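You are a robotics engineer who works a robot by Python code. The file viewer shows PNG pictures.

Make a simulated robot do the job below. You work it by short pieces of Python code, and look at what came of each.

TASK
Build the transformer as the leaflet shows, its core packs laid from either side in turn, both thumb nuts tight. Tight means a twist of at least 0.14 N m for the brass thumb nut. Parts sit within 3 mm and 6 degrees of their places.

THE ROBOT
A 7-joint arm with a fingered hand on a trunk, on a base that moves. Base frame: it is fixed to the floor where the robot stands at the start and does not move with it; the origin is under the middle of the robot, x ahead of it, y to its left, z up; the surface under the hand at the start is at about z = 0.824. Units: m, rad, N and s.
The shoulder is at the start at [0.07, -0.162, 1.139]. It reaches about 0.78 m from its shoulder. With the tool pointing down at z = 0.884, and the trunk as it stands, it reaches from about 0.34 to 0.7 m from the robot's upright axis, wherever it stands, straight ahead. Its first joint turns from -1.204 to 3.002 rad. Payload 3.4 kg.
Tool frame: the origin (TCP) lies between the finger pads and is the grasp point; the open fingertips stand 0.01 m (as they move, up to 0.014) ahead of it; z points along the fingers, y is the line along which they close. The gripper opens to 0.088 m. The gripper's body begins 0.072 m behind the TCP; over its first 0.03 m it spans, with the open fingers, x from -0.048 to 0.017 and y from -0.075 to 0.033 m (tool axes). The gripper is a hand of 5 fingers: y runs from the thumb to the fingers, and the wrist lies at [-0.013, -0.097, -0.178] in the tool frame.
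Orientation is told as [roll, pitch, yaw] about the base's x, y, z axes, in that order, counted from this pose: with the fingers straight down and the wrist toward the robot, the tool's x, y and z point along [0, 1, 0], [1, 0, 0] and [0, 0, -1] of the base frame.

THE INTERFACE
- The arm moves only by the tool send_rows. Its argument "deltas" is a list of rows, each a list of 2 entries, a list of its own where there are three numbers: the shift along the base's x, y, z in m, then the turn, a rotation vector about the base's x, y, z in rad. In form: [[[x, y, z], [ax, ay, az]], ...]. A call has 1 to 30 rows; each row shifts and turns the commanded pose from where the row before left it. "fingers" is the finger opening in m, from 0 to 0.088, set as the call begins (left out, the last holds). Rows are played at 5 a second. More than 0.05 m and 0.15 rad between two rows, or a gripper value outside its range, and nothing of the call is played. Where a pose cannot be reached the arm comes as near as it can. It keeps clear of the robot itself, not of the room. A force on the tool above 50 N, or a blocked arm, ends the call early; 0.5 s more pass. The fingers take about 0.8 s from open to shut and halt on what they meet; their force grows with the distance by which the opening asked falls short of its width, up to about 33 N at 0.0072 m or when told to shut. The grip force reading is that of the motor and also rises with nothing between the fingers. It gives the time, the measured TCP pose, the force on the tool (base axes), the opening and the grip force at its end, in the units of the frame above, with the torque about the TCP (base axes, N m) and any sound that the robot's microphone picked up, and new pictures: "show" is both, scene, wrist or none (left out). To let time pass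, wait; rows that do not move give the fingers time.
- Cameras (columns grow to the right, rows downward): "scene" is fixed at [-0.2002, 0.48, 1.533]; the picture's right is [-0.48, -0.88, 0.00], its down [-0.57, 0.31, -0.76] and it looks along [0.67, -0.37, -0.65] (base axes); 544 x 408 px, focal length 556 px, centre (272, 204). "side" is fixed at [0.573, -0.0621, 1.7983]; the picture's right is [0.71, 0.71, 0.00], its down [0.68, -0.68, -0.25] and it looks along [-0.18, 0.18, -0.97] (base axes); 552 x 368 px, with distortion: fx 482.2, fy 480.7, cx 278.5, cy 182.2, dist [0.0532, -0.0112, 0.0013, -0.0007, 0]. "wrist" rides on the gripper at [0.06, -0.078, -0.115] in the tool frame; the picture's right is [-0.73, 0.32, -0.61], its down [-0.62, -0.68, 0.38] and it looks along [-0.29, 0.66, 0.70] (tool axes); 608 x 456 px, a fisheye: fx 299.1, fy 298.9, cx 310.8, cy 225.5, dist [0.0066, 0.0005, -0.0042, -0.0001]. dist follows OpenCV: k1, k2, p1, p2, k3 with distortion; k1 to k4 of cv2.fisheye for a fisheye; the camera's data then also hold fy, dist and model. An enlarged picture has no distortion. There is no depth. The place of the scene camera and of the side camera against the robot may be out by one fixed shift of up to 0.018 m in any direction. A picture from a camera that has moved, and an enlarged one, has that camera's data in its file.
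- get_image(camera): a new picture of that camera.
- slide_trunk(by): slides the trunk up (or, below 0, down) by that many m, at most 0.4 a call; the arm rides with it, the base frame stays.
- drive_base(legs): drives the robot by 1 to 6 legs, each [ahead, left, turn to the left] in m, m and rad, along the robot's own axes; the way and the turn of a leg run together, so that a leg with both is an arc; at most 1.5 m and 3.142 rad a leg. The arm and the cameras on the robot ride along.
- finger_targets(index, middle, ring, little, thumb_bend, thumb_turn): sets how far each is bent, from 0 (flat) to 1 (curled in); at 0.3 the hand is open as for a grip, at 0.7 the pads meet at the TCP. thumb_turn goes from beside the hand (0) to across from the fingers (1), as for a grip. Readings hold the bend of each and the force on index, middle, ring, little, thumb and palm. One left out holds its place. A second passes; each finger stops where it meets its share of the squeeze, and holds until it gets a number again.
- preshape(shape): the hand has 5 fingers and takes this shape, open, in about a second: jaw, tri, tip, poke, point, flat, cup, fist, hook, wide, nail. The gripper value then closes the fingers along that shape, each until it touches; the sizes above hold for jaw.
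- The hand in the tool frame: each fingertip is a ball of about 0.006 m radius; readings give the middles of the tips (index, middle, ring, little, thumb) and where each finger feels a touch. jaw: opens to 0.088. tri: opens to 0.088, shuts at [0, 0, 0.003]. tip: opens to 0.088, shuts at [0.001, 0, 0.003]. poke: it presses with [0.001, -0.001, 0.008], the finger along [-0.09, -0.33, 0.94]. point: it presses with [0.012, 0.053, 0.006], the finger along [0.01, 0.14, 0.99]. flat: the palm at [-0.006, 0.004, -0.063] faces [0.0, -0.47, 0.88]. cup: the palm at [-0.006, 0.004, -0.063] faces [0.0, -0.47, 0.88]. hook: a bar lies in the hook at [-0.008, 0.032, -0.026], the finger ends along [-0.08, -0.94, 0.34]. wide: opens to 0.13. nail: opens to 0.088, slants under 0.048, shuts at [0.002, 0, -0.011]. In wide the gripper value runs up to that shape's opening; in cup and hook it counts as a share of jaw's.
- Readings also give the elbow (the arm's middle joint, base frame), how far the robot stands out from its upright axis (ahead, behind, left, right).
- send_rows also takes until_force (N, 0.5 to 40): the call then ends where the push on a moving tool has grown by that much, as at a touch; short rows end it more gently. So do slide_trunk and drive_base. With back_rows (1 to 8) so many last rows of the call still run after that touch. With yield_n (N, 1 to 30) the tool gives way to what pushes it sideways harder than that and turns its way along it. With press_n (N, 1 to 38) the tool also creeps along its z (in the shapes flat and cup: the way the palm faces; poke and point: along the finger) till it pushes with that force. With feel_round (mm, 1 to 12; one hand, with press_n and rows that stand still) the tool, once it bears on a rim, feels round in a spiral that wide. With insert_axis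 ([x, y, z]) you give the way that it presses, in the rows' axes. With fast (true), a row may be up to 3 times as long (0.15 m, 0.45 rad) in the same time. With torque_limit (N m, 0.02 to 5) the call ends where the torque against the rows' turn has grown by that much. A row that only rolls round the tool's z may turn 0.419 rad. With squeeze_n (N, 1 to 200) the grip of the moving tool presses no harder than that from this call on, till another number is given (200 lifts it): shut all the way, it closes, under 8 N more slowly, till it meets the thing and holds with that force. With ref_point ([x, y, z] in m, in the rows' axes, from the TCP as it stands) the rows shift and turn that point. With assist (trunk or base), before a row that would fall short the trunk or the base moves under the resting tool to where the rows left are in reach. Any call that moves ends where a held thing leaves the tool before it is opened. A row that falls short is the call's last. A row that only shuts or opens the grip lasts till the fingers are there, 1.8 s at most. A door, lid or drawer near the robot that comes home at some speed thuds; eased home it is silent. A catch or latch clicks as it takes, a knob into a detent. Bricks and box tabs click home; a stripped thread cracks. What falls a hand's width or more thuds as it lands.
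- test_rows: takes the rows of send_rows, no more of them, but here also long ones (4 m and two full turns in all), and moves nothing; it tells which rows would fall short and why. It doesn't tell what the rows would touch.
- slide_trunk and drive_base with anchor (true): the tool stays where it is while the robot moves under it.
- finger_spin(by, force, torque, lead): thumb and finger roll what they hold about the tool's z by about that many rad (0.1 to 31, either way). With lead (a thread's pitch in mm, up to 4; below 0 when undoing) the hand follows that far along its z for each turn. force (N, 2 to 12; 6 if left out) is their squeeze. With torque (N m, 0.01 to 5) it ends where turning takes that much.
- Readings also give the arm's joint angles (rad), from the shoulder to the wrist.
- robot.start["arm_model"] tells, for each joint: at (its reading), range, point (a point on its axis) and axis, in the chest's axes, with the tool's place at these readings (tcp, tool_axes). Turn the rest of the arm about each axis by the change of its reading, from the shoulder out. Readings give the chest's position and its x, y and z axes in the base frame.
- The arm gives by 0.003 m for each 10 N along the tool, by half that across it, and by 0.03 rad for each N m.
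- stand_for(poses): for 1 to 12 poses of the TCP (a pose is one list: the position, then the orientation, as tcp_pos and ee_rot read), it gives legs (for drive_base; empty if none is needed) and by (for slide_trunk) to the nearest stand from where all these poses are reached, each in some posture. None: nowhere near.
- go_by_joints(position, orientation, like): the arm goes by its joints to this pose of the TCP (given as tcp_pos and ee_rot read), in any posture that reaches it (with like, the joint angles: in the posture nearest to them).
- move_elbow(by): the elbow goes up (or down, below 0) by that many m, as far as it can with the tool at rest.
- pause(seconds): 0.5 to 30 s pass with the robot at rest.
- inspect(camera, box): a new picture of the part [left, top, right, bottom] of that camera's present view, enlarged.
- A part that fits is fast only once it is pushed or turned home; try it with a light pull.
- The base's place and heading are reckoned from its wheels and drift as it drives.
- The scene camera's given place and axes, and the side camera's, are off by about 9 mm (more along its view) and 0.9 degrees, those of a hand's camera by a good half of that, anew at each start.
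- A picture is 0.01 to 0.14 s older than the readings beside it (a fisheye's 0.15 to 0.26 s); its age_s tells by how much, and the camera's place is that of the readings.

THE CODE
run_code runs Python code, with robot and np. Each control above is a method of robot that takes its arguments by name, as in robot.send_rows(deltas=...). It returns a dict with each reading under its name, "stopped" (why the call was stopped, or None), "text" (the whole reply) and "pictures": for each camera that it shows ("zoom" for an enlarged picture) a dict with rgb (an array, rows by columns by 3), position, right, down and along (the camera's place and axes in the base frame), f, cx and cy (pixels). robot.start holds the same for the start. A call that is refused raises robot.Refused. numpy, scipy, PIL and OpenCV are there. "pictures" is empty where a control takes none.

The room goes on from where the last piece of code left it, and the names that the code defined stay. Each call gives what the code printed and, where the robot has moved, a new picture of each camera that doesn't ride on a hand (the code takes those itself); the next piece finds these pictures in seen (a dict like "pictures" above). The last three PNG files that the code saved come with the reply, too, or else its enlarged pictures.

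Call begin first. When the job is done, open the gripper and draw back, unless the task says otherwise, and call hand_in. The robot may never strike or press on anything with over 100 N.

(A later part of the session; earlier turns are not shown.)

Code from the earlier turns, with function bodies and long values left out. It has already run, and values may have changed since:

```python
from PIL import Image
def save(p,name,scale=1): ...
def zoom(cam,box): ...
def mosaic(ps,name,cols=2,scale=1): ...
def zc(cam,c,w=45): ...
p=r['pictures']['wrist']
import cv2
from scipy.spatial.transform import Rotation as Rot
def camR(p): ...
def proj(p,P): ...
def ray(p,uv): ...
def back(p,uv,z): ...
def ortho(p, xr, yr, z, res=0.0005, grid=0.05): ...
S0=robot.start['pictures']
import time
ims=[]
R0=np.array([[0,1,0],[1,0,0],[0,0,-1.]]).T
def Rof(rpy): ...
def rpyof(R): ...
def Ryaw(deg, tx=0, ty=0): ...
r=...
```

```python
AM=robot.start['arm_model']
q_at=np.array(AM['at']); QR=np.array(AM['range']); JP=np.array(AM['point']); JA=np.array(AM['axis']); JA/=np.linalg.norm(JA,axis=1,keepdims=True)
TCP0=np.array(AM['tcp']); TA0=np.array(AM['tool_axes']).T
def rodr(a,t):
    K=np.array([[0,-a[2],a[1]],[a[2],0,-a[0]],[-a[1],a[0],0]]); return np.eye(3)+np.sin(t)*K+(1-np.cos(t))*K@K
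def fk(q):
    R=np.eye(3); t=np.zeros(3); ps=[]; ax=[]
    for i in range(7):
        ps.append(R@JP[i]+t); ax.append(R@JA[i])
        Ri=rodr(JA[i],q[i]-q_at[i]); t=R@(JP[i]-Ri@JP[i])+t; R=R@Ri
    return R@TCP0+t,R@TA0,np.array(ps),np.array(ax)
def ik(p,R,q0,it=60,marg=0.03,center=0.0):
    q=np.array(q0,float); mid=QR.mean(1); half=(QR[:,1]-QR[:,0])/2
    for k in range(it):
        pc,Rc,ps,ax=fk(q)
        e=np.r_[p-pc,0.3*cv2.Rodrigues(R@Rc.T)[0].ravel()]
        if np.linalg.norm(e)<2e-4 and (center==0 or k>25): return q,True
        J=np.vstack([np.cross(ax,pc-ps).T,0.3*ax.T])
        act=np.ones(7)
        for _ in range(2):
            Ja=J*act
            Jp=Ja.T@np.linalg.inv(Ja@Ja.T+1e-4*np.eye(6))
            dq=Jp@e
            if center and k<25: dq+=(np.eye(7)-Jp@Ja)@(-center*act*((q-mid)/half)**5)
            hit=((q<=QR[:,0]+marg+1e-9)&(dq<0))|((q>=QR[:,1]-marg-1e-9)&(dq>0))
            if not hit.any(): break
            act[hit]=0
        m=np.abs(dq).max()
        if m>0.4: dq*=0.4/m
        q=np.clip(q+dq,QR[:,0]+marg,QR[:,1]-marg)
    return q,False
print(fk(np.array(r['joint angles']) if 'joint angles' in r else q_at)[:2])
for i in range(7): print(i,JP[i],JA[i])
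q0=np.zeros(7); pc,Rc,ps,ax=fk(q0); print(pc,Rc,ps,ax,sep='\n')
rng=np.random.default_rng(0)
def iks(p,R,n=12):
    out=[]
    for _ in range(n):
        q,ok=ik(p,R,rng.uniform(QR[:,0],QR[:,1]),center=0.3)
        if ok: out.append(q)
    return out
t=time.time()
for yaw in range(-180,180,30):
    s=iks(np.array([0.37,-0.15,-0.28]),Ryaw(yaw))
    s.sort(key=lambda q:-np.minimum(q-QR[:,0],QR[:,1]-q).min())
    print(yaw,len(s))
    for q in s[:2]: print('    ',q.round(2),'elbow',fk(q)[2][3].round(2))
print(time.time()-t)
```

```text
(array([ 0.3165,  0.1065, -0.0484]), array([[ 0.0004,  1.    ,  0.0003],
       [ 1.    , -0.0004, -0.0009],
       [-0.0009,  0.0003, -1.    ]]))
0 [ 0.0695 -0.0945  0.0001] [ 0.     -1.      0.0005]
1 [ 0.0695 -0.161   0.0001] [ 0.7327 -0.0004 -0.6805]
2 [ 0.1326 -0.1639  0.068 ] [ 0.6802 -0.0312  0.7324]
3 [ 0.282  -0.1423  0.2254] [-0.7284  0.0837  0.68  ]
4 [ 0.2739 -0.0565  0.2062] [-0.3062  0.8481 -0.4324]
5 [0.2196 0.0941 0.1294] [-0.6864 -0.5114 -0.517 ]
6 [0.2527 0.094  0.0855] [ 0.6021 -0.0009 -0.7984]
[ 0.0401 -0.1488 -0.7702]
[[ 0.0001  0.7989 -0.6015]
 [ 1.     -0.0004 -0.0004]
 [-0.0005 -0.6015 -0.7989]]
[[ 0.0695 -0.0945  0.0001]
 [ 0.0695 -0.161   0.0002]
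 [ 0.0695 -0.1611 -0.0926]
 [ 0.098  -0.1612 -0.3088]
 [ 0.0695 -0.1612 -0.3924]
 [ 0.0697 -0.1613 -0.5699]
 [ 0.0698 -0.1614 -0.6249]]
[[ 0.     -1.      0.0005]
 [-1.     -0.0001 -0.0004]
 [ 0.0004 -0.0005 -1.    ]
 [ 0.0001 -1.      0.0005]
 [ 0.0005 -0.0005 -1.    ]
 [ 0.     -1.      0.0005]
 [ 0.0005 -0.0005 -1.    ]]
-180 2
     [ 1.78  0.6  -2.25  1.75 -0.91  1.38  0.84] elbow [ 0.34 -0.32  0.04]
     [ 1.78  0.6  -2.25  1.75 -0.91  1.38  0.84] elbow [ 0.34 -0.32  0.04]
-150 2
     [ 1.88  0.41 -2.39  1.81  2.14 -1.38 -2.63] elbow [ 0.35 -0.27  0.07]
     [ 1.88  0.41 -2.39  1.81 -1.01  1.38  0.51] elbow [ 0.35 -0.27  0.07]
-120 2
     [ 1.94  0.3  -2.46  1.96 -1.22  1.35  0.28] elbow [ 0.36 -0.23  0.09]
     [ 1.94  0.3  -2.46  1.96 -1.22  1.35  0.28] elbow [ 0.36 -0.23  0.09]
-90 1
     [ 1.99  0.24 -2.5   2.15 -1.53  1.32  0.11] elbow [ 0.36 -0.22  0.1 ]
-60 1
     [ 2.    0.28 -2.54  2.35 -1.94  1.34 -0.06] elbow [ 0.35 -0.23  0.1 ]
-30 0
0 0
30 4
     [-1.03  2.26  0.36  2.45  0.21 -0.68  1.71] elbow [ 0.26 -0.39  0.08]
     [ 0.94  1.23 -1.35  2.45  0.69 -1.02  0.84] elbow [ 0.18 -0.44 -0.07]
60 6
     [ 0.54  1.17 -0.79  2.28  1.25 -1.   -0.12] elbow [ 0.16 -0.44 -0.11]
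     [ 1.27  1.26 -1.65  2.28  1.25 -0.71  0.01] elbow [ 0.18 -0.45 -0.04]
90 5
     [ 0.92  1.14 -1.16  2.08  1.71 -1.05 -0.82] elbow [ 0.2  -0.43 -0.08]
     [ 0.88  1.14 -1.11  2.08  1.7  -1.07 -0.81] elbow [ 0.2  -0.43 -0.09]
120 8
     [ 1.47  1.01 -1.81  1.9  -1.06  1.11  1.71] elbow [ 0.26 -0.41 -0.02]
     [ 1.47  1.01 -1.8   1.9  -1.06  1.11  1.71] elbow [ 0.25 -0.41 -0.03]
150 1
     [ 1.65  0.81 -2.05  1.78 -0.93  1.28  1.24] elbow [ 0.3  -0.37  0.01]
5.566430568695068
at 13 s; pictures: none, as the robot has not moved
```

```python
pz,Rz0,psz,axz=fk(np.zeros(7))
SH=np.array([0.0695,-0.161,0.0]); EL0=np.array([0.0285,0,-0.3089]); WR0=np.array([0.0002,0,-0.57])
WT=Rz0.T@(SH+WR0-pz); print(WT)
q4s=np.linspace(0,2.6,521)
wv=np.array([EL0+rodr(np.array([0,-1.,0]),t)@(WR0-EL0) for t in q4s]); wd=np.linalg.norm(wv,axis=1); i0=wd.argmax()
PSI=np.radians(np.arange(0,360,4.))
def aik(p,R):
    """p in chest frame -> array of joint solutions, elbow places"""
    W=p+R@WT-SH; d=np.linalg.norm(W)
    if d>wd[i0] or d<wd[-1]: return np.zeros((0,7)),np.zeros((0,3))
    q4=np.interp(-d,-wd[i0:],q4s[i0:]); Re=rodr(np.array([0,-1.,0]),q4); w=EL0+Re@(WR0-EL0)
    a=w/np.linalg.norm(w); b=W/d; c=np.cross(a,b); Rb=rodr(c/np.linalg.norm(c),np.arctan2(np.linalg.norm(c),a@b))
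    Rs=Rot.from_rotvec(PSI[:,None]*b).as_matrix()@Rb
    e=-Rot.from_matrix(Rs).as_euler('YXZ')
    Rw=np.swapaxes(Rs@Re,1,2)@(R@Rz0.T)
    f=-Rot.from_matrix(Rw).as_euler('ZYZ')
    wrap=lambda x:(x+np.pi)%(2*np.pi)-np.pi
    e2=wrap(np.c_[e[:,0]+np.pi,np.pi-e[:,1],e[:,2]+np.pi]); f2=wrap(np.c_[f[:,0]+np.pi,-f[:,1],f[:,2]+np.pi])
    Q=np.vstack([np.c_[x,np.full(len(x),q4),y] for x in (e,e2) for y in (f,f2)])
    E=np.tile(SH+Rs@EL0,(4,1))
    return Q,E
def margin(Q): return np.minimum(Q-QR[:,0],QR[:,1]-Q).min(-1)
import warnings; warnings.filterwarnings('ignore')
Q,E=aik(np.array([0.37,-0.15,-0.28]),Ryaw(60)); k=margin(Q).argmax(); print(Q[k],fk(Q[k])[:2])
def bestm(p,R):
    Q,E=aik(p,R)
    if not len(Q): return -9
    m=margin(Q); m[Q[:,1]>1.75]=-9
    return m.max()
for dz in [-0.2,-0.3,-0.4,-0.48]:
  print('dz',dz)
  for (x,y) in [(0.3,-0.16),(0.37,-0.16),(0.45,-0.16),(0.52,-0.16),(0.6,-0.16),(0.37,0.0),(0.37,-0.3),(0.37,0.1)]:
    print((x,y),' '.join(f'{bestm(np.array([x,y,dz]),Ryaw(yaw)):5.2f}' for yaw in range(-120,240,30)))
print(list(range(-120,240,30)))
```

```text
[-0.0123 -0.0968 -0.1777]
[ 1.8293  1.1775 -2.3153  2.2802  1.2018 -0.4855  0.1525] (array([ 0.3699, -0.1501, -0.2799]), array([[-0.8662,  0.4997, -0.0002],
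       [ 0.4997,  0.8662, -0.0008],
       [-0.0002, -0.0008, -1.    ]]))
dz -0.2
(0.3, -0.16)  0.08  0.02 -9.00 -9.00 -9.00 -9.00 -0.08  0.11  0.26  0.20  0.12  0.07
(0.37, -0.16)  0.04  0.07  0.07 -0.08 -9.00 -0.01  0.17  0.38  0.30  0.14  0.05  0.02
(0.45, -0.16) -0.04  0.03  0.07  0.13  0.20  0.30  0.50  0.48  0.24  0.01 -0.09 -0.10
(0.52, -0.16) -0.10  0.02  0.11  0.22  0.39  0.60  0.63  0.41  0.07 -0.23 -0.34 -0.19
(0.6, -0.16) -9.00 -0.02  0.14  0.29  0.49  0.67  0.56  0.17 -9.00 -9.00 -9.00 -9.00
(0.37, 0.0)  0.09  0.13  0.20  0.22  0.07  0.04  0.15  0.35  0.55  0.34  0.15  0.06
(0.37, -0.3) -0.01 -0.05 -0.02  0.00  0.08  0.26  0.47  0.21  0.05  0.04  0.14  0.07
(0.37, 0.1) -0.11 -0.07  0.01  0.11  0.24  0.27  0.32  0.50  0.61  0.38  0.10 -0.07
dz -0.3
(0.3, -0.16)  0.10  0.05 -0.04 -9.00 -9.00 -9.00  0.04  0.21  0.36  0.31  0.20  0.13
(0.37, -0.16)  0.08  0.04  0.01 -0.03  0.01  0.10  0.28  0.47  0.43  0.24  0.12  0.08
(0.45, -0.16)  0.04  0.05  0.08  0.11  0.30  0.40  0.59  0.59  0.34  0.12  0.00  0.00
(0.52, -0.16) -0.05  0.06  0.13  0.22  0.46  0.69  0.73  0.50  0.16 -0.15 -0.27 -0.09
(0.6, -0.16) -9.00  0.03  0.18  0.35  0.58  0.79  0.68  0.20 -9.00 -9.00 -9.00 -9.00
(0.37, 0.0)  0.11  0.14  0.15  0.15  0.13  0.16  0.26  0.44  0.60  0.40  0.22  0.11
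(0.37, -0.3) -0.02 -0.06 -0.01  0.11  0.19  0.36  0.57  0.41  0.20  0.11  0.17  0.06
(0.37, 0.1) -0.07 -0.08 -0.03  0.05  0.17  0.33  0.42  0.59  0.64  0.43  0.18  0.00
dz -0.4
(0.3, -0.16)  0.10  0.01 -0.00  0.12  0.10  0.16  0.29  0.45  0.58  0.40  0.25  0.17
(0.37, -0.16)  0.10  0.06  0.01  0.08  0.22  0.35  0.50  0.69  0.52  0.32  0.21  0.15
(0.45, -0.16)  0.07  0.09  0.09  0.15  0.41  0.61  0.80  0.67  0.40  0.17  0.06  0.05
(0.52, -0.16)  0.00  0.12  0.18  0.29  0.55  0.86  0.86  0.55  0.13 -9.00 -9.00 -9.00
(0.6, -0.16) -9.00  0.14  0.26  0.44  0.69  0.91  0.72 -9.00 -9.00 -9.00 -9.00 -9.00
(0.37, 0.0)  0.10  0.08  0.07  0.06  0.11  0.34  0.48  0.66  0.63  0.43  0.24  0.13
(0.37, -0.3)  0.06  0.02  0.05  0.25  0.42  0.58  0.78  0.57  0.34  0.17  0.20  0.11
(0.37, 0.1) -0.09 -0.08 -0.04  0.02  0.14  0.29  0.61  0.75  0.63  0.41  0.16 -0.02
dz -0.48
(0.3, -0.16)  0.11  0.03  0.13  0.33  0.39  0.45  0.57  0.71  0.65  0.46  0.30  0.20
(0.37, -0.16)  0.13  0.07  0.11  0.29  0.38  0.61  0.76  0.81  0.56  0.35  0.24  0.17
(0.45, -0.16)  0.10  0.13  0.15  0.27  0.52  0.87  0.99  0.72  0.39  0.12 -0.00  0.07
(0.52, -0.16) -9.00  0.16  0.24  0.37  0.68  0.99  0.90  0.48 -9.00 -9.00 -9.00 -9.00
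(0.6, -0.16) -9.00 -9.00  0.39  0.55  0.85  0.76 -9.00 -9.00 -9.00 -9.00 -9.00 -9.00
(0.37, 0.0)  0.08  0.06  0.05  0.13  0.31  0.45  0.74  0.85  0.66  0.42  0.22  0.12
(0.37, -0.3)  0.14  0.11  0.22  0.35  0.68  0.83  0.99  0.63  0.38  0.22  0.24  0.16
(0.37, 0.1) -9.00 -0.10 -0.04  0.04  0.22  0.38  0.71  0.70  0.56  0.33  0.03 -9.00
[-120, -90, -60, -30, 0, 30, 60, 90, 120, 150, 180, 210]
at 13 s; pictures: none, as the robot has not moved
```

```python
r=robot.preshape(shape='tip')
r=robot.slide_trunk(by=0.12); print(r['tcp_pos'],r['stopped'])
r=robot.drive_base(legs=[[-0.04,0.135,0],[0,0,0.355]]); print(r['text'])
r=robot.get_image(camera='wrist'); save(r['pictures']['wrist'],'c.png',1.5)
```

```text
[0.3179, 0.1052, 1.2095] None
time: 18.2
tcp_pos: [0.2217, 0.3382, 1.2095]
ee_rot: [0.002, 0.001, 0.348]
wrist_force: [-0.3, -0.1, -0.4]
moment: [-0.02, 0.0, -0.01]
grip_width: 0.083
grasp_force: 0.3
shape: tip
bend: [0.3, 0.93, 0.95, 0.96, 0.34, 0.98]
finger forces: [0.0, 0.0, 0.0, 0.0, 0.0, 0.0]
fingertips: [[0.0012, 0.0492, 0.0016], [-0.0085, -0.0032, -0.0404], [-0.0203, -0.0058, -0.0459], [-0.0296, -0.0071, -0.0512], [0.0004, -0.0506, 0.0012]]
joint angles: [2.396, 0.031, -1.655, 2.155, -1.463, 1.408, -1.035]
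elbow: [0.2772, 0.0932, 1.4846]
trunk travel left (down, up): [-0.744, 0.196]
robot x, y, heading: [-0.0445, 0.1373, 0.355]
stands out: [0.374, 0.261, 0.261, 0.261]
chest position: [-0.0393, 0.1307, 1.2582]
chest axes: [[0.9399, 0.3414, -0.0003], [-0.3413, 0.9399, 0.0009], [0.0005, -0.0007, 1.0]]
at 18 s; pictures: scene, side, c.png
```

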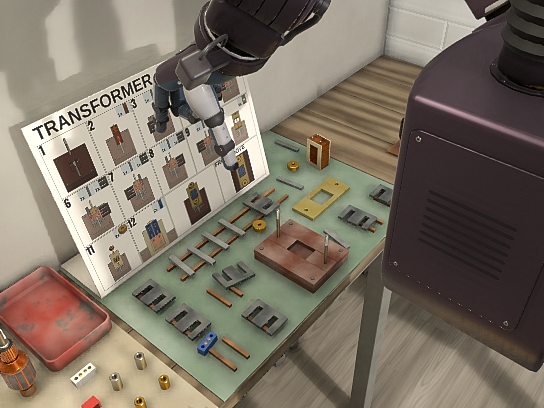

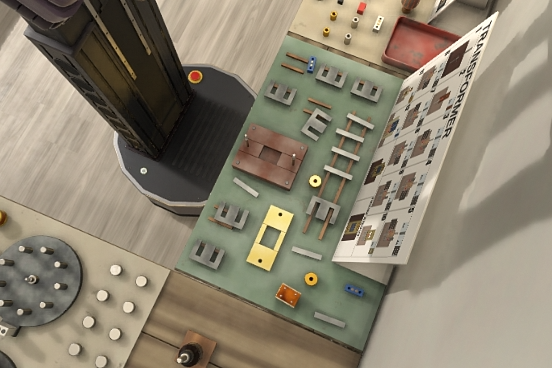

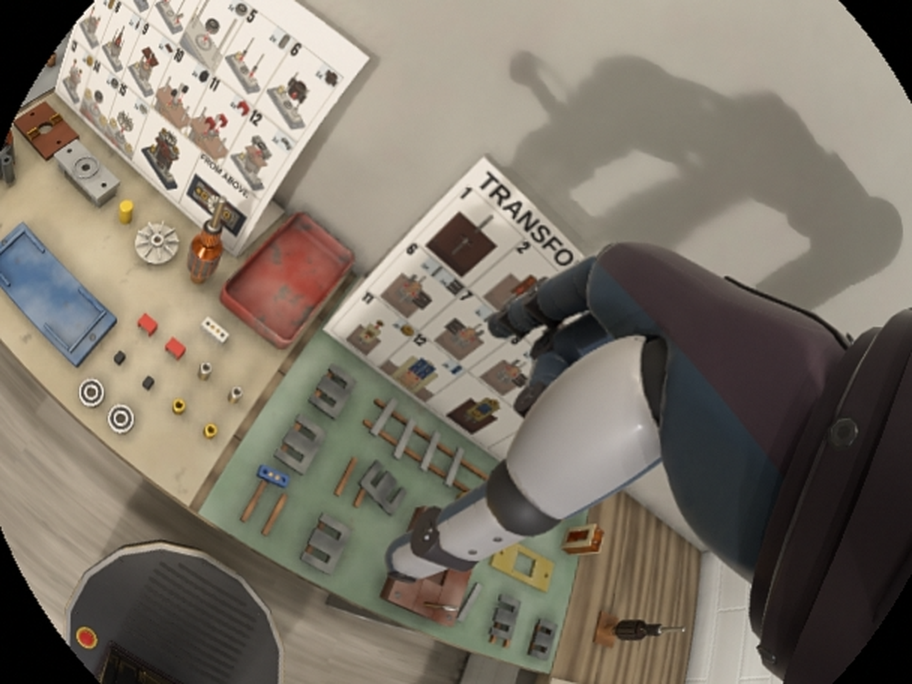

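```python
A=0.355
RW=Rot.from_euler('z',A).as_matrix()   # work frame (u,v,z) -> base
def W2B(p): return np.array(p,float)@RW.T
def B2W(p): return np.array(p,float)@RW
def RT(yaw,tx=0,ty=0): return RW@Ryaw(yaw,tx,ty)
ST={}
def upd(r):
    if 'tcp_pos' in r: ST.clear(); ST.update({k:v for k,v in r.items() if k!='pictures'})
    return r
def still(n=1,**k): return upd(robot.send_rows(deltas=[[[0,0,0],[0,0,0]]]*n,**k))
def cur(): return np.array(ST['tcp_pos']),Rof(ST['ee_rot'])
def chest(): return np.array(ST['chest position']),np.array(ST['chest axes']).T
def sols(pw,R,dz=0):
    c,C=chest(); c=c+[0,0,dz]
    Q,E=aik(C.T@(W2B(pw)-c),C.T@R)
    if not len(Q): return Q,E,np.zeros(0)
    m=margin(Q); k=(m>0)&(Q[:,1]<1.75)
    return Q[k],E[k],m[k]
still()
print(B2W(chest()[0]),B2W(cur()[0]))
for pw,yaw in [((0.367,0,0.85),y) for y in (-30,0,30,60,90,120,150,180)]+[((0.5,0.23,0.835),0),((0.33,0.15,0.835),0),((0.35,-0.22,0.835),0),((0.63,-0.17,0.835),0),((0.61,-0.24,0.835),0),((0.4,0.05,1.0),0)]:
    Q,E,m=sols(pw,RT(yaw))
    for sg in (-1,1):
        k=np.where(Q[:,5]*sg>0)[0]
        if len(k): j=k[m[k].argmax()]; print(pw,yaw,Q[j].round(2),'m',m[j].round(2),'el',E[j].round(2),len(k))
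        else: print(pw,yaw,'none')
```

```text
[0.0087 0.1366 1.2582] [0.325  0.2423 1.2096]
(0.367, 0, 0.85) -30 [-0.28 -0.27 -0.07  2.2  -0.54 -1.32  0.4 ] m 0.09 el [ 0.01 -0.08 -0.29] 5
(0.367, 0, 0.85) -30 [-0.28 -0.27 -0.07  2.2   2.6   1.32 -2.75] m 0.09 el [ 0.01 -0.08 -0.29] 5
(0.367, 0, 0.85) 0 [ 1.37  0.72 -2.42  2.25  0.07 -1.27  2.15] m 0.14 el [ 0.31 -0.35 -0.07] 40
(0.367, 0, 0.85) 0 none
(0.367, 0, 0.85) 30 [ 1.21  0.99 -2.14  2.19  0.05 -0.78  1.43] m 0.33 el [ 0.24 -0.41 -0.08] 31
(0.367, 0, 0.85) 30 [-0.    0.82 -0.6   2.19 -2.7   1.02 -2.79] m 0.16 el [ 0.09 -0.38 -0.22] 16
(0.367, 0, 0.85) 60 [ 1.21  1.04 -2.05  2.05  0.67 -0.37  0.42] m 0.47 el [ 0.23 -0.42 -0.07] 26
(0.367, 0, 0.85) 60 [ 0.02  0.75 -0.43  2.05 -2.17  1.08  2.65] m 0.33 el [ 0.1  -0.36 -0.23] 20
(0.367, 0, 0.85) 90 [ 1.17  0.99 -1.9   1.87  1.75 -0.54 -1.01] m 0.65 el [ 0.24 -0.41 -0.08] 21
(0.367, 0, 0.85) 90 [ 1.17  0.99 -1.9   1.87 -1.4   0.54  2.13] m 0.65 el [ 0.24 -0.41 -0.08] 24
(0.367, 0, 0.85) 120 [ 1.26  0.85 -1.96  1.69  2.04 -0.85 -1.61] m 0.56 el [ 0.28 -0.38 -0.08] 19
(0.367, 0, 0.85) 120 [ 1.26  0.85 -1.96  1.69 -1.1   0.85  1.53] m 0.56 el [ 0.28 -0.38 -0.08] 19
(0.367, 0, 0.85) 150 [ 1.39  0.65 -2.16  1.57  2.15 -1.05 -2.04] m 0.36 el [ 0.32 -0.33 -0.06] 13
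(0.367, 0, 0.85) 150 [ 1.39  0.65 -2.16  1.57 -0.99  1.05  1.1 ] m 0.36 el [ 0.32 -0.33 -0.06] 13
(0.367, 0, 0.85) 180 [ 1.48  0.45 -2.3   1.53  2.12 -1.18 -2.37] m 0.23 el [ 0.35 -0.28 -0.05] 8
(0.367, 0, 0.85) 180 [ 1.48  0.45 -2.3   1.53 -1.02  1.18  0.77] m 0.23 el [ 0.35 -0.28 -0.05] 8
(0.5, 0.23, 0.835) 0 [ 1.36 -0.06 -2.23  1.39  0.67 -1.05  2.  ] m 0.34 el [ 0.37 -0.12 -0.08] 40
(0.5, 0.23, 0.835) 0 [ 1.36 -0.06 -2.23  1.39 -2.47  1.05 -1.14] m 0.34 el [ 0.37 -0.12 -0.08] 26
(0.33, 0.15, 0.835) 0 [-0.37 -0.18 -0.51  2.11 -0.55 -1.23  0.34] m 0.18 el [-0.02 -0.09 -0.29] 10
(0.33, 0.15, 0.835) 0 [-0.37 -0.18 -0.51  2.11  2.59  1.23 -2.8 ] m 0.18 el [-0.02 -0.09 -0.29] 9
(0.35, -0.22, 0.835) 0 [ 0.84  1.47 -1.8   1.96 -0.07 -0.49  1.65] m 0.55 el [ 0.11 -0.47 -0.04] 37
(0.35, -0.22, 0.835) 0 [-0.55  0.98  0.07  1.96 -2.54  0.7  -2.7 ] m 0.3 el [ 0.   -0.42 -0.16] 25
(0.63, -0.17, 0.835) 0 [ 1.11  0.69 -1.66  0.87  1.25 -0.44  0.42] m 0.83 el [ 0.3  -0.33 -0.12] 73
(0.63, -0.17, 0.835) 0 [ 1.31  0.63 -2.16  0.87 -1.62  0.25 -2.61] m 0.39 el [ 0.32 -0.32 -0.08] 50
(0.61, -0.24, 0.835) 0 [ 1.15  0.77 -1.82  0.77  1.78 -0.34 -0.04] m 0.74 el [ 0.29 -0.36 -0.1 ] 71
(0.61, -0.24, 0.835) 0 [1.23 0.11 2.03 0.77 2.28 0.79 1.7 ] m 0.51 el [ 0.35 -0.22 -0.11] 45
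(0.4, 0.05, 1.0) 0 [ 2.03  0.44 -2.5   2.46  0.61 -1.16  2.32] m 0.05 el [ 0.34 -0.28  0.11] 8
(0.4, 0.05, 1.0) 0 [ 2.03  0.44 -2.5   2.46 -2.54  1.16 -0.82] m 0.05 el [ 0.34 -0.28  0.11] 8
at 19 s; pictures: scene, side
```

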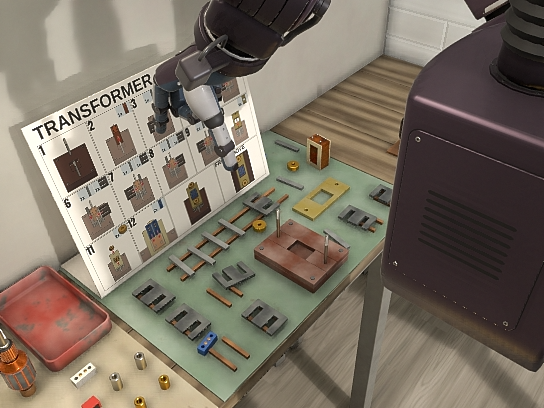

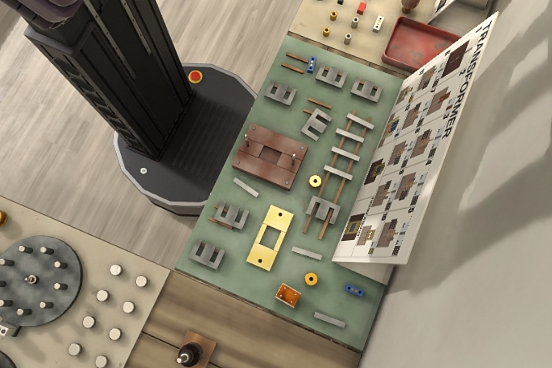

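```python
P=[((0.367,0,0.85),0),((0.367,0,0.93),0),((0.367,0.02,0.85),180),((0.367,0.02,0.93),180),((0.5,0.23,0.835),0),((0.42,0.23,0.835),0),((0.33,0.15,0.835),0),((0.33,0.15,0.9),0),((0.365,0.25,0.835),90),((0.35,-0.13,0.835),0),((0.35,-0.22,0.835),0),((0.35,-0.068,0.835),0),((0.63,-0.17,0.835),0),((0.61,-0.24,0.835),0)]
def mm(pw,yaw,du,dv,dz,dh=0):
    c,C=chest(); c=c+W2B([du,dv,dz]); C=Rot.from_euler('z',dh,degrees=True).as_matrix()@C
    Q,E=aik(C.T@(W2B(pw)-c),C.T@RT(yaw))
    if not len(Q): return -9
    m=margin(Q); k=(Q[:,1]<1.75)&(Q[:,5]<0)&(Q[:,0]>0.5)
    return m[k].max() if k.any() else -9
for du in (0,-0.03,-0.06):
  for dz in (0,0.05,0.1):
    print(du,dz,' '.join(f'{mm(pw,yaw,du,0,dz):5.2f}' for pw,yaw in P))
for pw,yaw in P:
    r=robot.stand_for(poses=[list(W2B(pw))+list(rpyof(RT(yaw)))]); print(pw,yaw,r['text'].replace('\n',' | '))
```

```text
0 0  0.14  0.04  0.22  0.21  0.34  0.19 -0.02  0.02  0.71  0.36  0.55  0.29  0.83  0.74
0 0.05  0.22  0.12  0.24  0.22  0.37  0.22 -0.01 -0.02  0.67  0.54  0.72  0.43  0.48 -9.00
0 0.1  0.33  0.16  0.25  0.23  0.36  0.27  0.05 -0.01  0.61  0.70  0.89  0.51 -9.00 -9.00
-0.03 0  0.23  0.14  0.19  0.17  0.37  0.24  0.04  0.06  0.68  0.44  0.62  0.37  0.46 -9.00
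-0.03 0.05  0.28  0.20  0.20  0.17  0.38  0.28  0.07  0.03  0.64  0.61  0.79  0.47 -9.00 -9.00
-0.03 0.1  0.39  0.25  0.21  0.19  0.28  0.34  0.12  0.05  0.56  0.75  0.99  0.57 -9.00 -9.00
-0.06 0  0.30  0.24  0.13  0.12  0.38  0.30  0.11  0.12  0.65  0.52  0.70  0.45 -9.00 -9.00
-0.06 0.05  0.36  0.27  0.14  0.13  0.32  0.34  0.13  0.11  0.59  0.69  0.87  0.52 -9.00 -9.00
-0.06 0.1  0.44  0.32  0.09  0.14  0.10  0.37  0.20  0.13  0.50  0.80  1.07  0.62 -9.00 -9.00
(0.367, 0, 0.85) 0 legs: [] | by: 0.0
(0.367, 0, 0.93) 0 legs: [] | by: 0.0
(0.367, 0.02, 0.85) 180 legs: [] | by: 0.0
(0.367, 0.02, 0.93) 180 legs: [] | by: 0.0
(0.5, 0.23, 0.835) 0 legs: [] | by: -0.1
(0.42, 0.23, 0.835) 0 legs: [] | by: 0.0
(0.33, 0.15, 0.835) 0 legs: [] | by: 0.0
(0.33, 0.15, 0.9) 0 legs: [] | by: 0.0
(0.365, 0.25, 0.835) 90 legs: [] | by: 0.0
(0.35, -0.13, 0.835) 0 legs: [] | by: 0.0
(0.35, -0.22, 0.835) 0 legs: [] | by: 0.0
(0.35, -0.068, 0.835) 0 legs: [] | by: 0.0
(0.63, -0.17, 0.835) 0 legs: [[0.075, 0.0, 0.0]] | by: -0.1
(0.61, -0.24, 0.835) 0 legs: [[0.075, 0.0, 0.0]] | by: -0.1
at 19 s; pictures: scene, side
```

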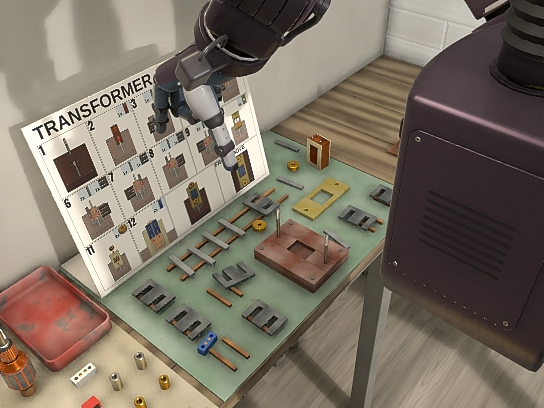

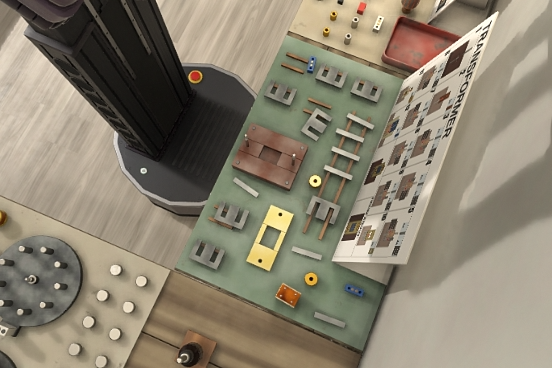

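```python
def bestq(pw,R,dz=0):
    Q,E,m=sols(pw,R,dz); k=np.where((Q[:,5]<0)&(Q[:,0]>0.5))[0]
    j=k[m[k].argmax()]; return Q[j],m[j]
pw=(0.38,0.08,1.08); R=RT(75)
q,m=bestq(pw,R); print(q,m)
r=upd(robot.go_by_joints(position=list(W2B(pw)),orientation=list(rpyof(R)),like=list(q))); print(r['text'])
print(B2W(cur()[0]))
r=robot.get_image(camera='wrist'); save(r['pictures']['wrist'],'c.png',1.5)
```

```text
[ 2.1963  0.7914 -2.3435  2.2922  1.7527 -0.4337 -0.0463] 0.2210272857085056
time: 23.0
tcp_pos: [0.3285, 0.2072, 1.0795]
ee_rot: [0.0, -0.005, 1.661]
wrist_force: [0.0, 0.0, -0.7]
moment: [0.01, 0.01, -0.01]
grip_width: 0.083
grasp_force: 0.1
shape: tip
bend: [0.3, 0.93, 0.95, 0.96, 0.34, 0.98]
finger forces: [0.0, 0.0, 0.0, 0.0, 0.1, 0.0]
fingertips: [[0.0012, 0.0492, 0.0016], [-0.0085, -0.0032, -0.0404], [-0.0203, -0.0058, -0.0459], [-0.0296, -0.0071, -0.0512], [0.0004, -0.0506, 0.0012]]
joint angles: [2.15, 0.82, -2.285, 2.295, 1.709, -0.475, -0.014]
elbow: [0.3404, -0.1259, 1.3654]
trunk travel left (down, up): [-0.744, 0.196]
robot x, y, heading: [-0.0445, 0.1373, 0.353]
stands out: [0.428, 0.261, 0.261, 0.448]
chest position: [-0.0381, 0.1309, 1.2585]
chest axes: [[0.94, 0.3411, -0.0006], [-0.3411, 0.94, 0.0016], [0.0011, -0.0013, 1.0]]
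[0.38   0.0801 1.0795]
at 23 s; pictures: scene, side, c.png
```

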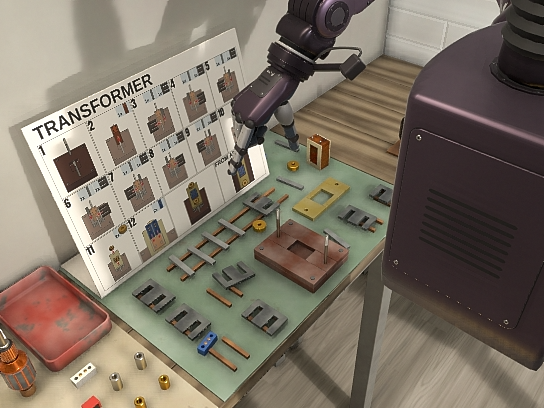

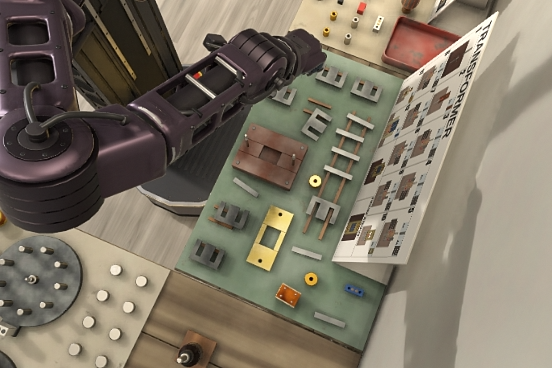

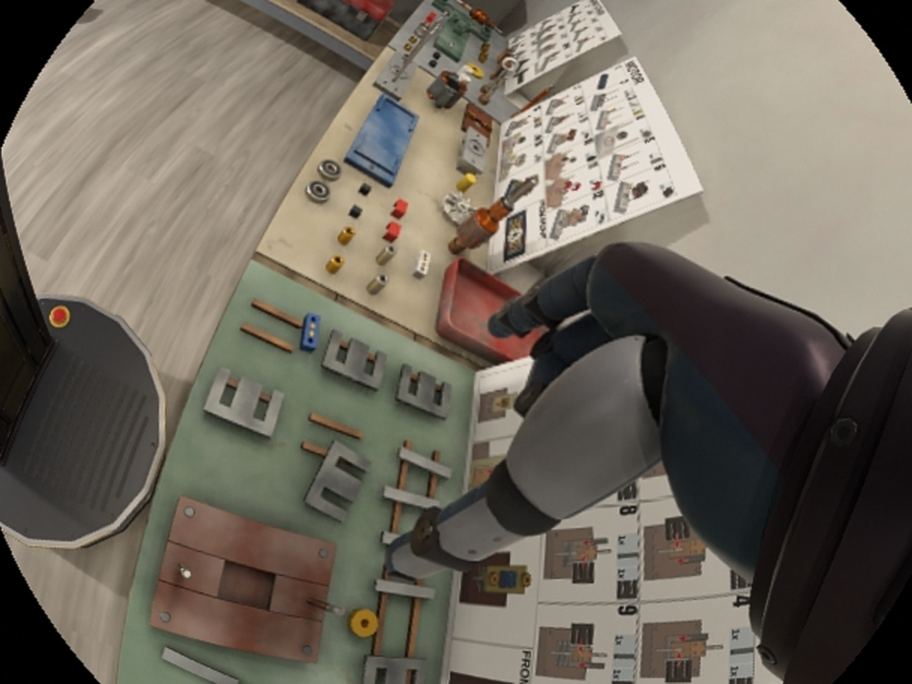

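```python
def rows_to(p0,Rc,p1,R1,step=0.025,rstep=0.1,n=None):
    d=p1-p0; rv=Rot.from_matrix(R1@Rc.T).as_rotvec()
    if n is None: n=max(1,int(np.ceil(max(np.linalg.norm(d)/step,np.linalg.norm(rv)/rstep))))
    return [[list(map(float,d/n)),list(map(float,rv/n))]]*n
Z=[[0,0,0],[0,0,0]]
def move(pw=None,R=None,step=0.025,rstep=0.1,fix=1,quiet=False,**k):
    p0,Rc=cur(); p1=p0 if pw is None else W2B(pw); R1=Rc if R is None else R
    rows=rows_to(p0,Rc,p1,R1,step,rstep)
    while rows:
        r=upd(robot.send_rows(deltas=rows[:30],**k)); rows=rows[30:]
        if r['stopped']: print('STOPPED:',r['stopped']); fix=0; break
        if rows: rows=rows_to(*cur(),p1,R1,step,rstep)
    for _ in range(fix):
        p0,Rc=cur(); e=np.linalg.norm(p1-p0); ea=np.linalg.norm(Rot.from_matrix(R1@Rc.T).as_rotvec())
        if e>0.01 or ea>0.05: print('FAR OFF',e,ea,r['text'][:300]); break
        if e<0.0004 and ea<0.004: break
        r=upd(robot.send_rows(deltas=rows_to(p0,Rc,p1,R1,n=1)+[Z]))
    p0,Rc=cur()
    if not quiet: print('at',B2W(p0),'err mm',(1000*B2W(p0-p1)).round(1),'deg',np.degrees(B2W(Rot.from_matrix(Rc@R1.T).as_rotvec())).round(2),'q',np.round(ST['joint angles'],2),'F',B2W(ST['wrist_force']).round(1))
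    return r
def test(pw,R):
    p0,Rc=cur(); r=robot.test_rows(deltas=rows_to(p0,Rc,W2B(pw),R,0.05,0.15)[:30]); return r['text']
print(test((0.40,0.05,1.0),RT(75)))
r=move((0.40,0.05,1.0),RT(75),fix=0)
r=move((0.40,0.05,1.0),RT(75),fix=1)
r=move((0.40,0.05,1.0),RT(75),fix=1)
p=robot.get_image(camera='wrist')['pictures']['wrist']; save(p,'c.png',1.5)
z=zoom('wrist',[100,300,200,375]); save(z,'a.png')
print({k:v for k,v in p.items() if k!='rgb'}); print({k:v for k,v in z.items() if k!='rgb'},z['rgb'].shape)
z=zoom('side',[100,300,200,375]);print({k:v for k,v in z.items() if k!='rgb'},z['rgb'].shape)
z=zoom('scene',[100,300,200,375]);print({k:v for k,v in z.items() if k!='rgb'},z['rgb'].shape)
```

```text
every row is in reach
fingertips at the last pose, as now bent (base frame): [[0.352, 0.235, 0.998], [0.366, 0.184, 1.041], [0.379, 0.182, 1.047], [0.388, 0.182, 1.053], [0.363, 0.136, 1.0]]
at [0.3993 0.0485 1.0013] err mm [-0.7 -1.5  1.3] deg [-0.25 -0.05  0.  ] q [ 1.8   0.92 -2.17  2.17  1.55 -0.51 -0.16] F [-0.1  0.   0.4]
at [0.4013 0.0496 1.0008] err mm [ 1.3 -0.4  0.8] deg [-0.24  0.    0.06] q [ 1.79  0.92 -2.17  2.16  1.55 -0.51 -0.16] F [-0.2  1.  -0.7]
at [0.3983 0.0483 1.0011] err mm [-1.7 -1.7  1.1] deg [-0.04  0.07  0.06] q [ 1.79  0.92 -2.17  2.17  1.54 -0.51 -0.16] F [ 1.  -0.2 -0.9]
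{'position': array([0.3032, 0.1025, 1.1153]), 'right': array([0.6937, 0.3903, 0.6055]), 'down': array([ 0.6839, -0.6208, -0.3833]), 'along': array([ 0.2263,  0.6799, -0.6975]), 'f': 299.1, 'cx': 310.8, 'cy': 225.5, 'fy': 298.9, 'dist': array([ 0.0066,  0.0005, -0.0042, -0.0001]), 'model': 'fisheye', 'age_s': 0.224}
{'position': array([0.3032, 0.1025, 1.1153]), 'right': array([0.6937, 0.3903, 0.6055]), 'down': array([ 0.6839, -0.6208, -0.3833]), 'along': array([ 0.2263,  0.6799, -0.6975]), 'f': 1100.2, 'cx': 1044.3, 'cy': -213.5, 'age_s': 0.224} (608, 608, 3)
Traceback (most recent call last):
  File "code13", line 30, in <module>
    z=zoom('side',[100,300,200,375]);print({k:v for k,v in z.items() if k!='rgb'},z['rgb'].shape)
  File "code2", line 2, in zoom
    r=robot.inspect(camera=cam,box=box)
Refused: 375 is not a number from 0 to 368
at 27 s; pictures: scene, side, c.png, a.png
```

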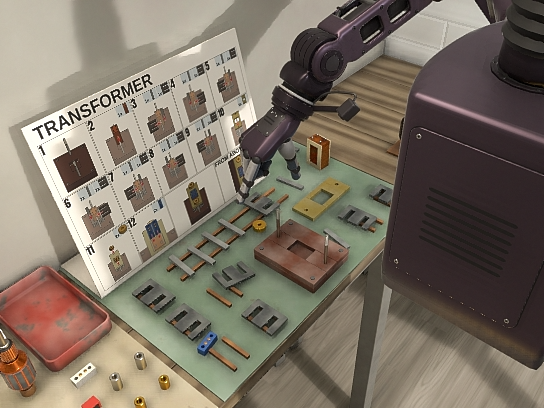

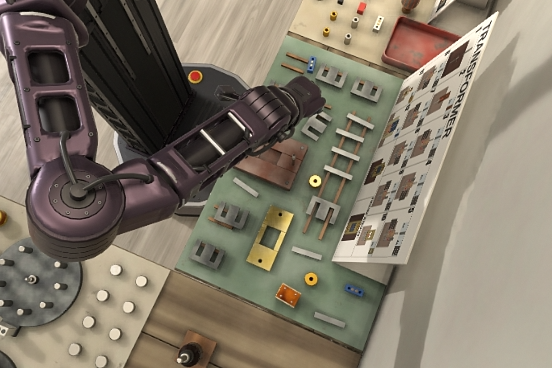

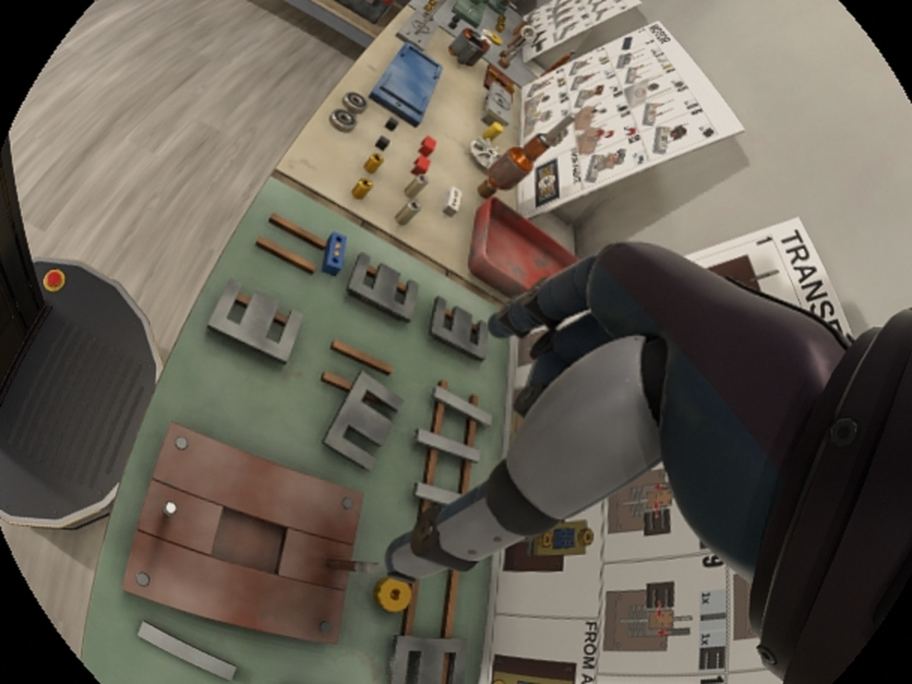

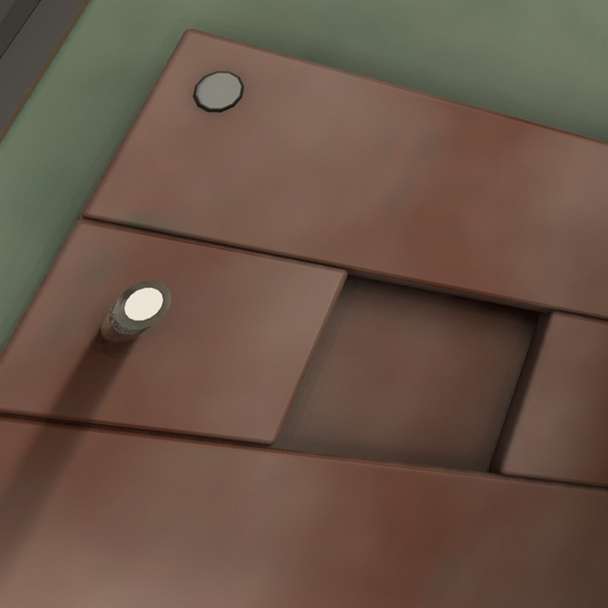

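```python
CAL={'wrist':np.zeros(6),'scene':np.zeros(6),'side':np.zeros(6)}
def raw(cam,box=None):
    p=dict(robot.get_image(camera=cam)['pictures'][cam] if box is None else robot.inspect(camera=cam,box=[float(b) for b in box])['pictures']['zoom'])
    p['cam']=cam; p['tp'],p['tR']=cur(); return p
def wf(p,cal=None):
    cal=(CAL if cal is None else cal)[p['cam']]; q=dict(p); Rm=camR(p).T; dR=cv2.Rodrigues(np.array(cal[3:6]))[0]
    if p['cam']=='wrist':
        T=p['tR']; pos=p['position']+T@cal[:3]; Rm=T@dR@T.T@Rm
    else:
        pos=p['position']+cal[:3]; Rm=dR@Rm
    q['position']=B2W(pos); Rm=RW.T@Rm; q['right'],q['down'],q['along']=Rm.T
    return q
def shot(cam,box=None): return wf(raw(cam,box))
SIZE={'wrist':(608,456),'scene':(544,408),'side':(552,368)}
def boxat(full,P,rad):
    P=np.array(P,float); off=np.array([[a,b,c] for a in(-1,0,1) for b in(-1,0,1) for c in(-1,0,1) if (a,b,c)!=(0,0,0)],float); off/=np.linalg.norm(off,axis=1,keepdims=True)
    uv=proj(full,P+off*rad); W,H=SIZE[full['cam']]
    b=[max(0,uv[:,0].min()),max(0,uv[:,1].min()),min(W,uv[:,0].max()),min(H,uv[:,1].max())]
    return b if (b[2]-b[0]>8 and b[3]-b[1]>8) else None
pw_=shot('wrist')
Image.fromarray(ortho(pw_,(0.28,0.6),(-0.15,0.3),0.83,0.0005)).save('a.png')
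sd=dict(S0['side']); sd['cam']='side'
Image.fromarray(ortho(wf(sd),(0.28,0.68),(-0.29,0.3),0.83,0.0005)).save('b.png')
```

```text
at 27 s; pictures: a.png, b.png
```

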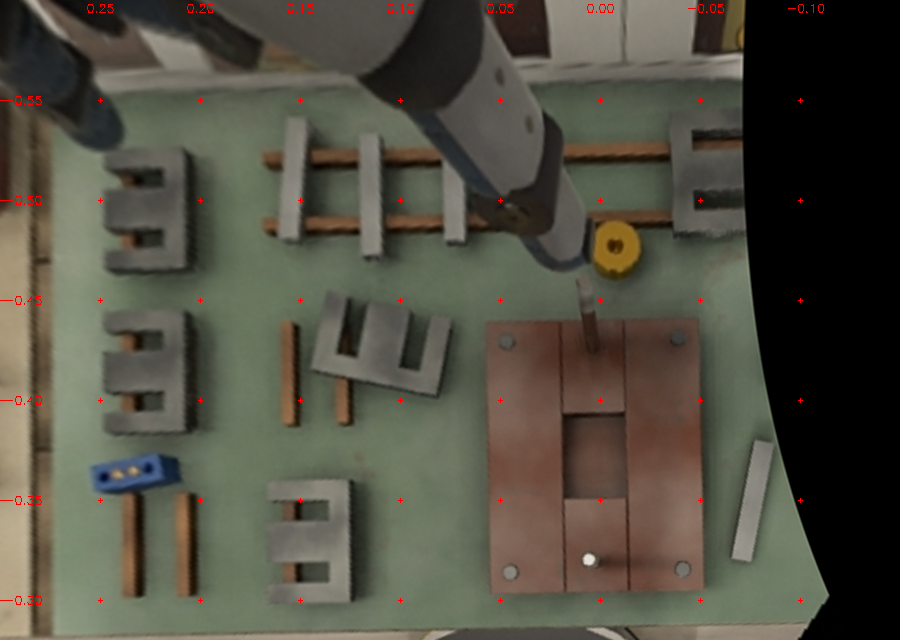

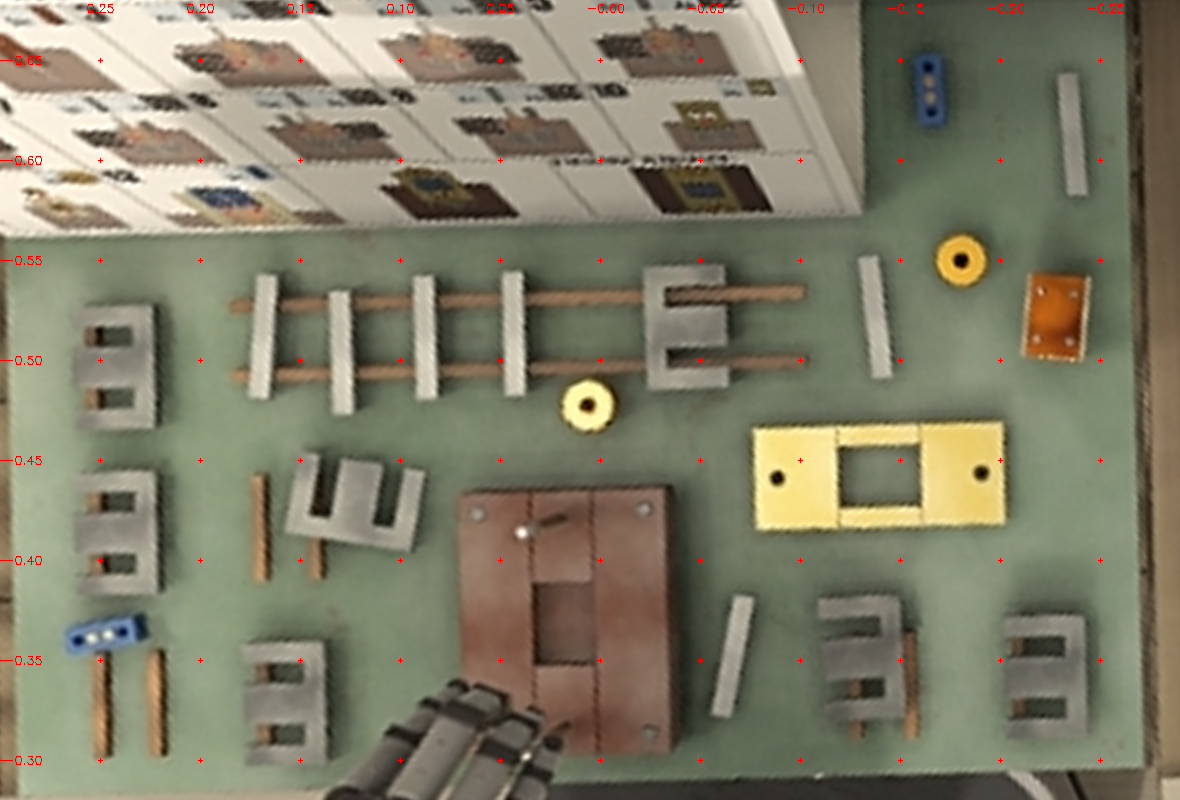

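```python
LM={'s1':(0.427,0.046,0.845),'s2':(0.429,-0.036,0.845),'s3':(0.318,0.044,0.845),'s4':(0.319,-0.038,0.845),
    'n1':(0.475,-0.005,0.834),'n2':(0.545,-0.19,0.834),'c1':(0.436,-0.098,0.83),'c2':(0.439,-0.2,0.83),
    't1':(0.423,0.003,0.92),'t2':(0.323,0.004,0.92),'b1':(0.363,0.235,0.84)}
VIEWS=[]
def collect(cam='wrist'):
    f=raw(cam); F=wf(f); zs={}
    for k,P in LM.items():
        uv=proj(F,P)[0]; W,H=SIZE[cam]
        if not(10<uv[0]<W-10 and 10<uv[1]<H-10): continue
        if cam=='wrist' and np.hypot(uv[0]-310,uv[1]-225)>300: continue
        b=boxat(F,P,0.035)
        if b is None: continue
        try: zs[k]=raw(cam,b)
        except robot.Refused as e: pass
    VIEWS.append({'full':f,'z':zs,'q':np.array(ST['joint angles']),'chest':chest()}); return list(zs)
t=time.time(); print(collect(),time.time()-t)
poses=[((0.40,0.0,0.98),75,0,0),((0.38,-0.05,0.97),100,0,0),((0.36,0.0,0.97),130,0,0),((0.33,0.04,0.98),165,0,0),((0.36,-0.06,1.0),140,10,0),((0.38,-0.14,0.98),90,0,0)]
for pw,y,tx,ty in poses:
    R=RT(y,tx,ty); tt=test(pw,R)
    if not tt.startswith('every row'): print('skip',pw,y,tt[:200]); continue
    move(pw,R,fix=0); still(2); print(collect())
mosaic([v['full'] for v in VIEWS[1:]],'a.png',3,0.8)
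```

```text
['s1', 's2', 's3', 's4', 'n1', 't1', 't2', 'b1'] 11.999746561050415
at [0.4006 0.0013 0.9797] err mm [ 0.6  1.3 -0.3] deg [-0.04  0.07  0.06] q [ 1.7   1.07 -2.12  2.11  1.68 -0.56 -0.46] F [-0.4  0.6  0.7]
['s1', 's2', 's3', 's4', 'n1', 'c1', 't1', 't2', 'b1']
at [ 0.3803 -0.0501  0.969 ] err mm [ 0.3 -0.1 -1. ] deg [ 0.12 -0.33 -0.19] q [ 1.58  1.16 -1.99  1.96  2.08 -0.88 -1.28] F [ 0.5  0.5 -0.4]
['s1', 's2', 's3', 's4', 'n1', 'c1', 't1', 't2', 'b1']
at [0.3594 0.0003 0.9689] err mm [-0.6  0.3 -1.1] deg [-0.15  0.09  0.18] q [ 1.54  0.92 -1.96  1.92  2.11 -1.08 -1.55] F [-1.1 -0.7  0. ]
['s1', 's2', 's3', 's4', 'n1', 'c1', 't1', 't2', 'b1']
at [0.33  0.04  0.981] err mm [-0. -0.  1.] deg [ 0.04 -0.07  0.19] q [ 1.58  0.66 -2.    1.94  2.09 -1.26 -1.82] F [-0.8  0.1 -1. ]
['s1', 's2', 's3', 's4', 't1', 't2', 'b1']
at [ 0.3592 -0.0588  0.9998] err mm [-0.8  1.2 -0.2] deg [-0.13 -0.15 -0.08] q [ 1.67  1.02 -2.04  2.    1.95 -1.19 -1.64] F [0.5 0.9 0.9]
['s1', 's2', 's3', 's4', 'n1', 'c1', 'c2', 't1', 't2', 'b1']
at [ 0.3817 -0.1384  0.9798] err mm [ 1.7  1.6 -0.2] deg [ 0.17  0.06 -0.05] q [ 1.54  1.34 -1.98  1.8   2.17 -0.95 -1.46] F [0.3 0.1 0.4]
['s1', 's2', 's3', 's4', 'n1', 'n2', 'c1', 'c2', 't1', 't2', 'b1']
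at 40 s; pictures: scene, side, a.png
```

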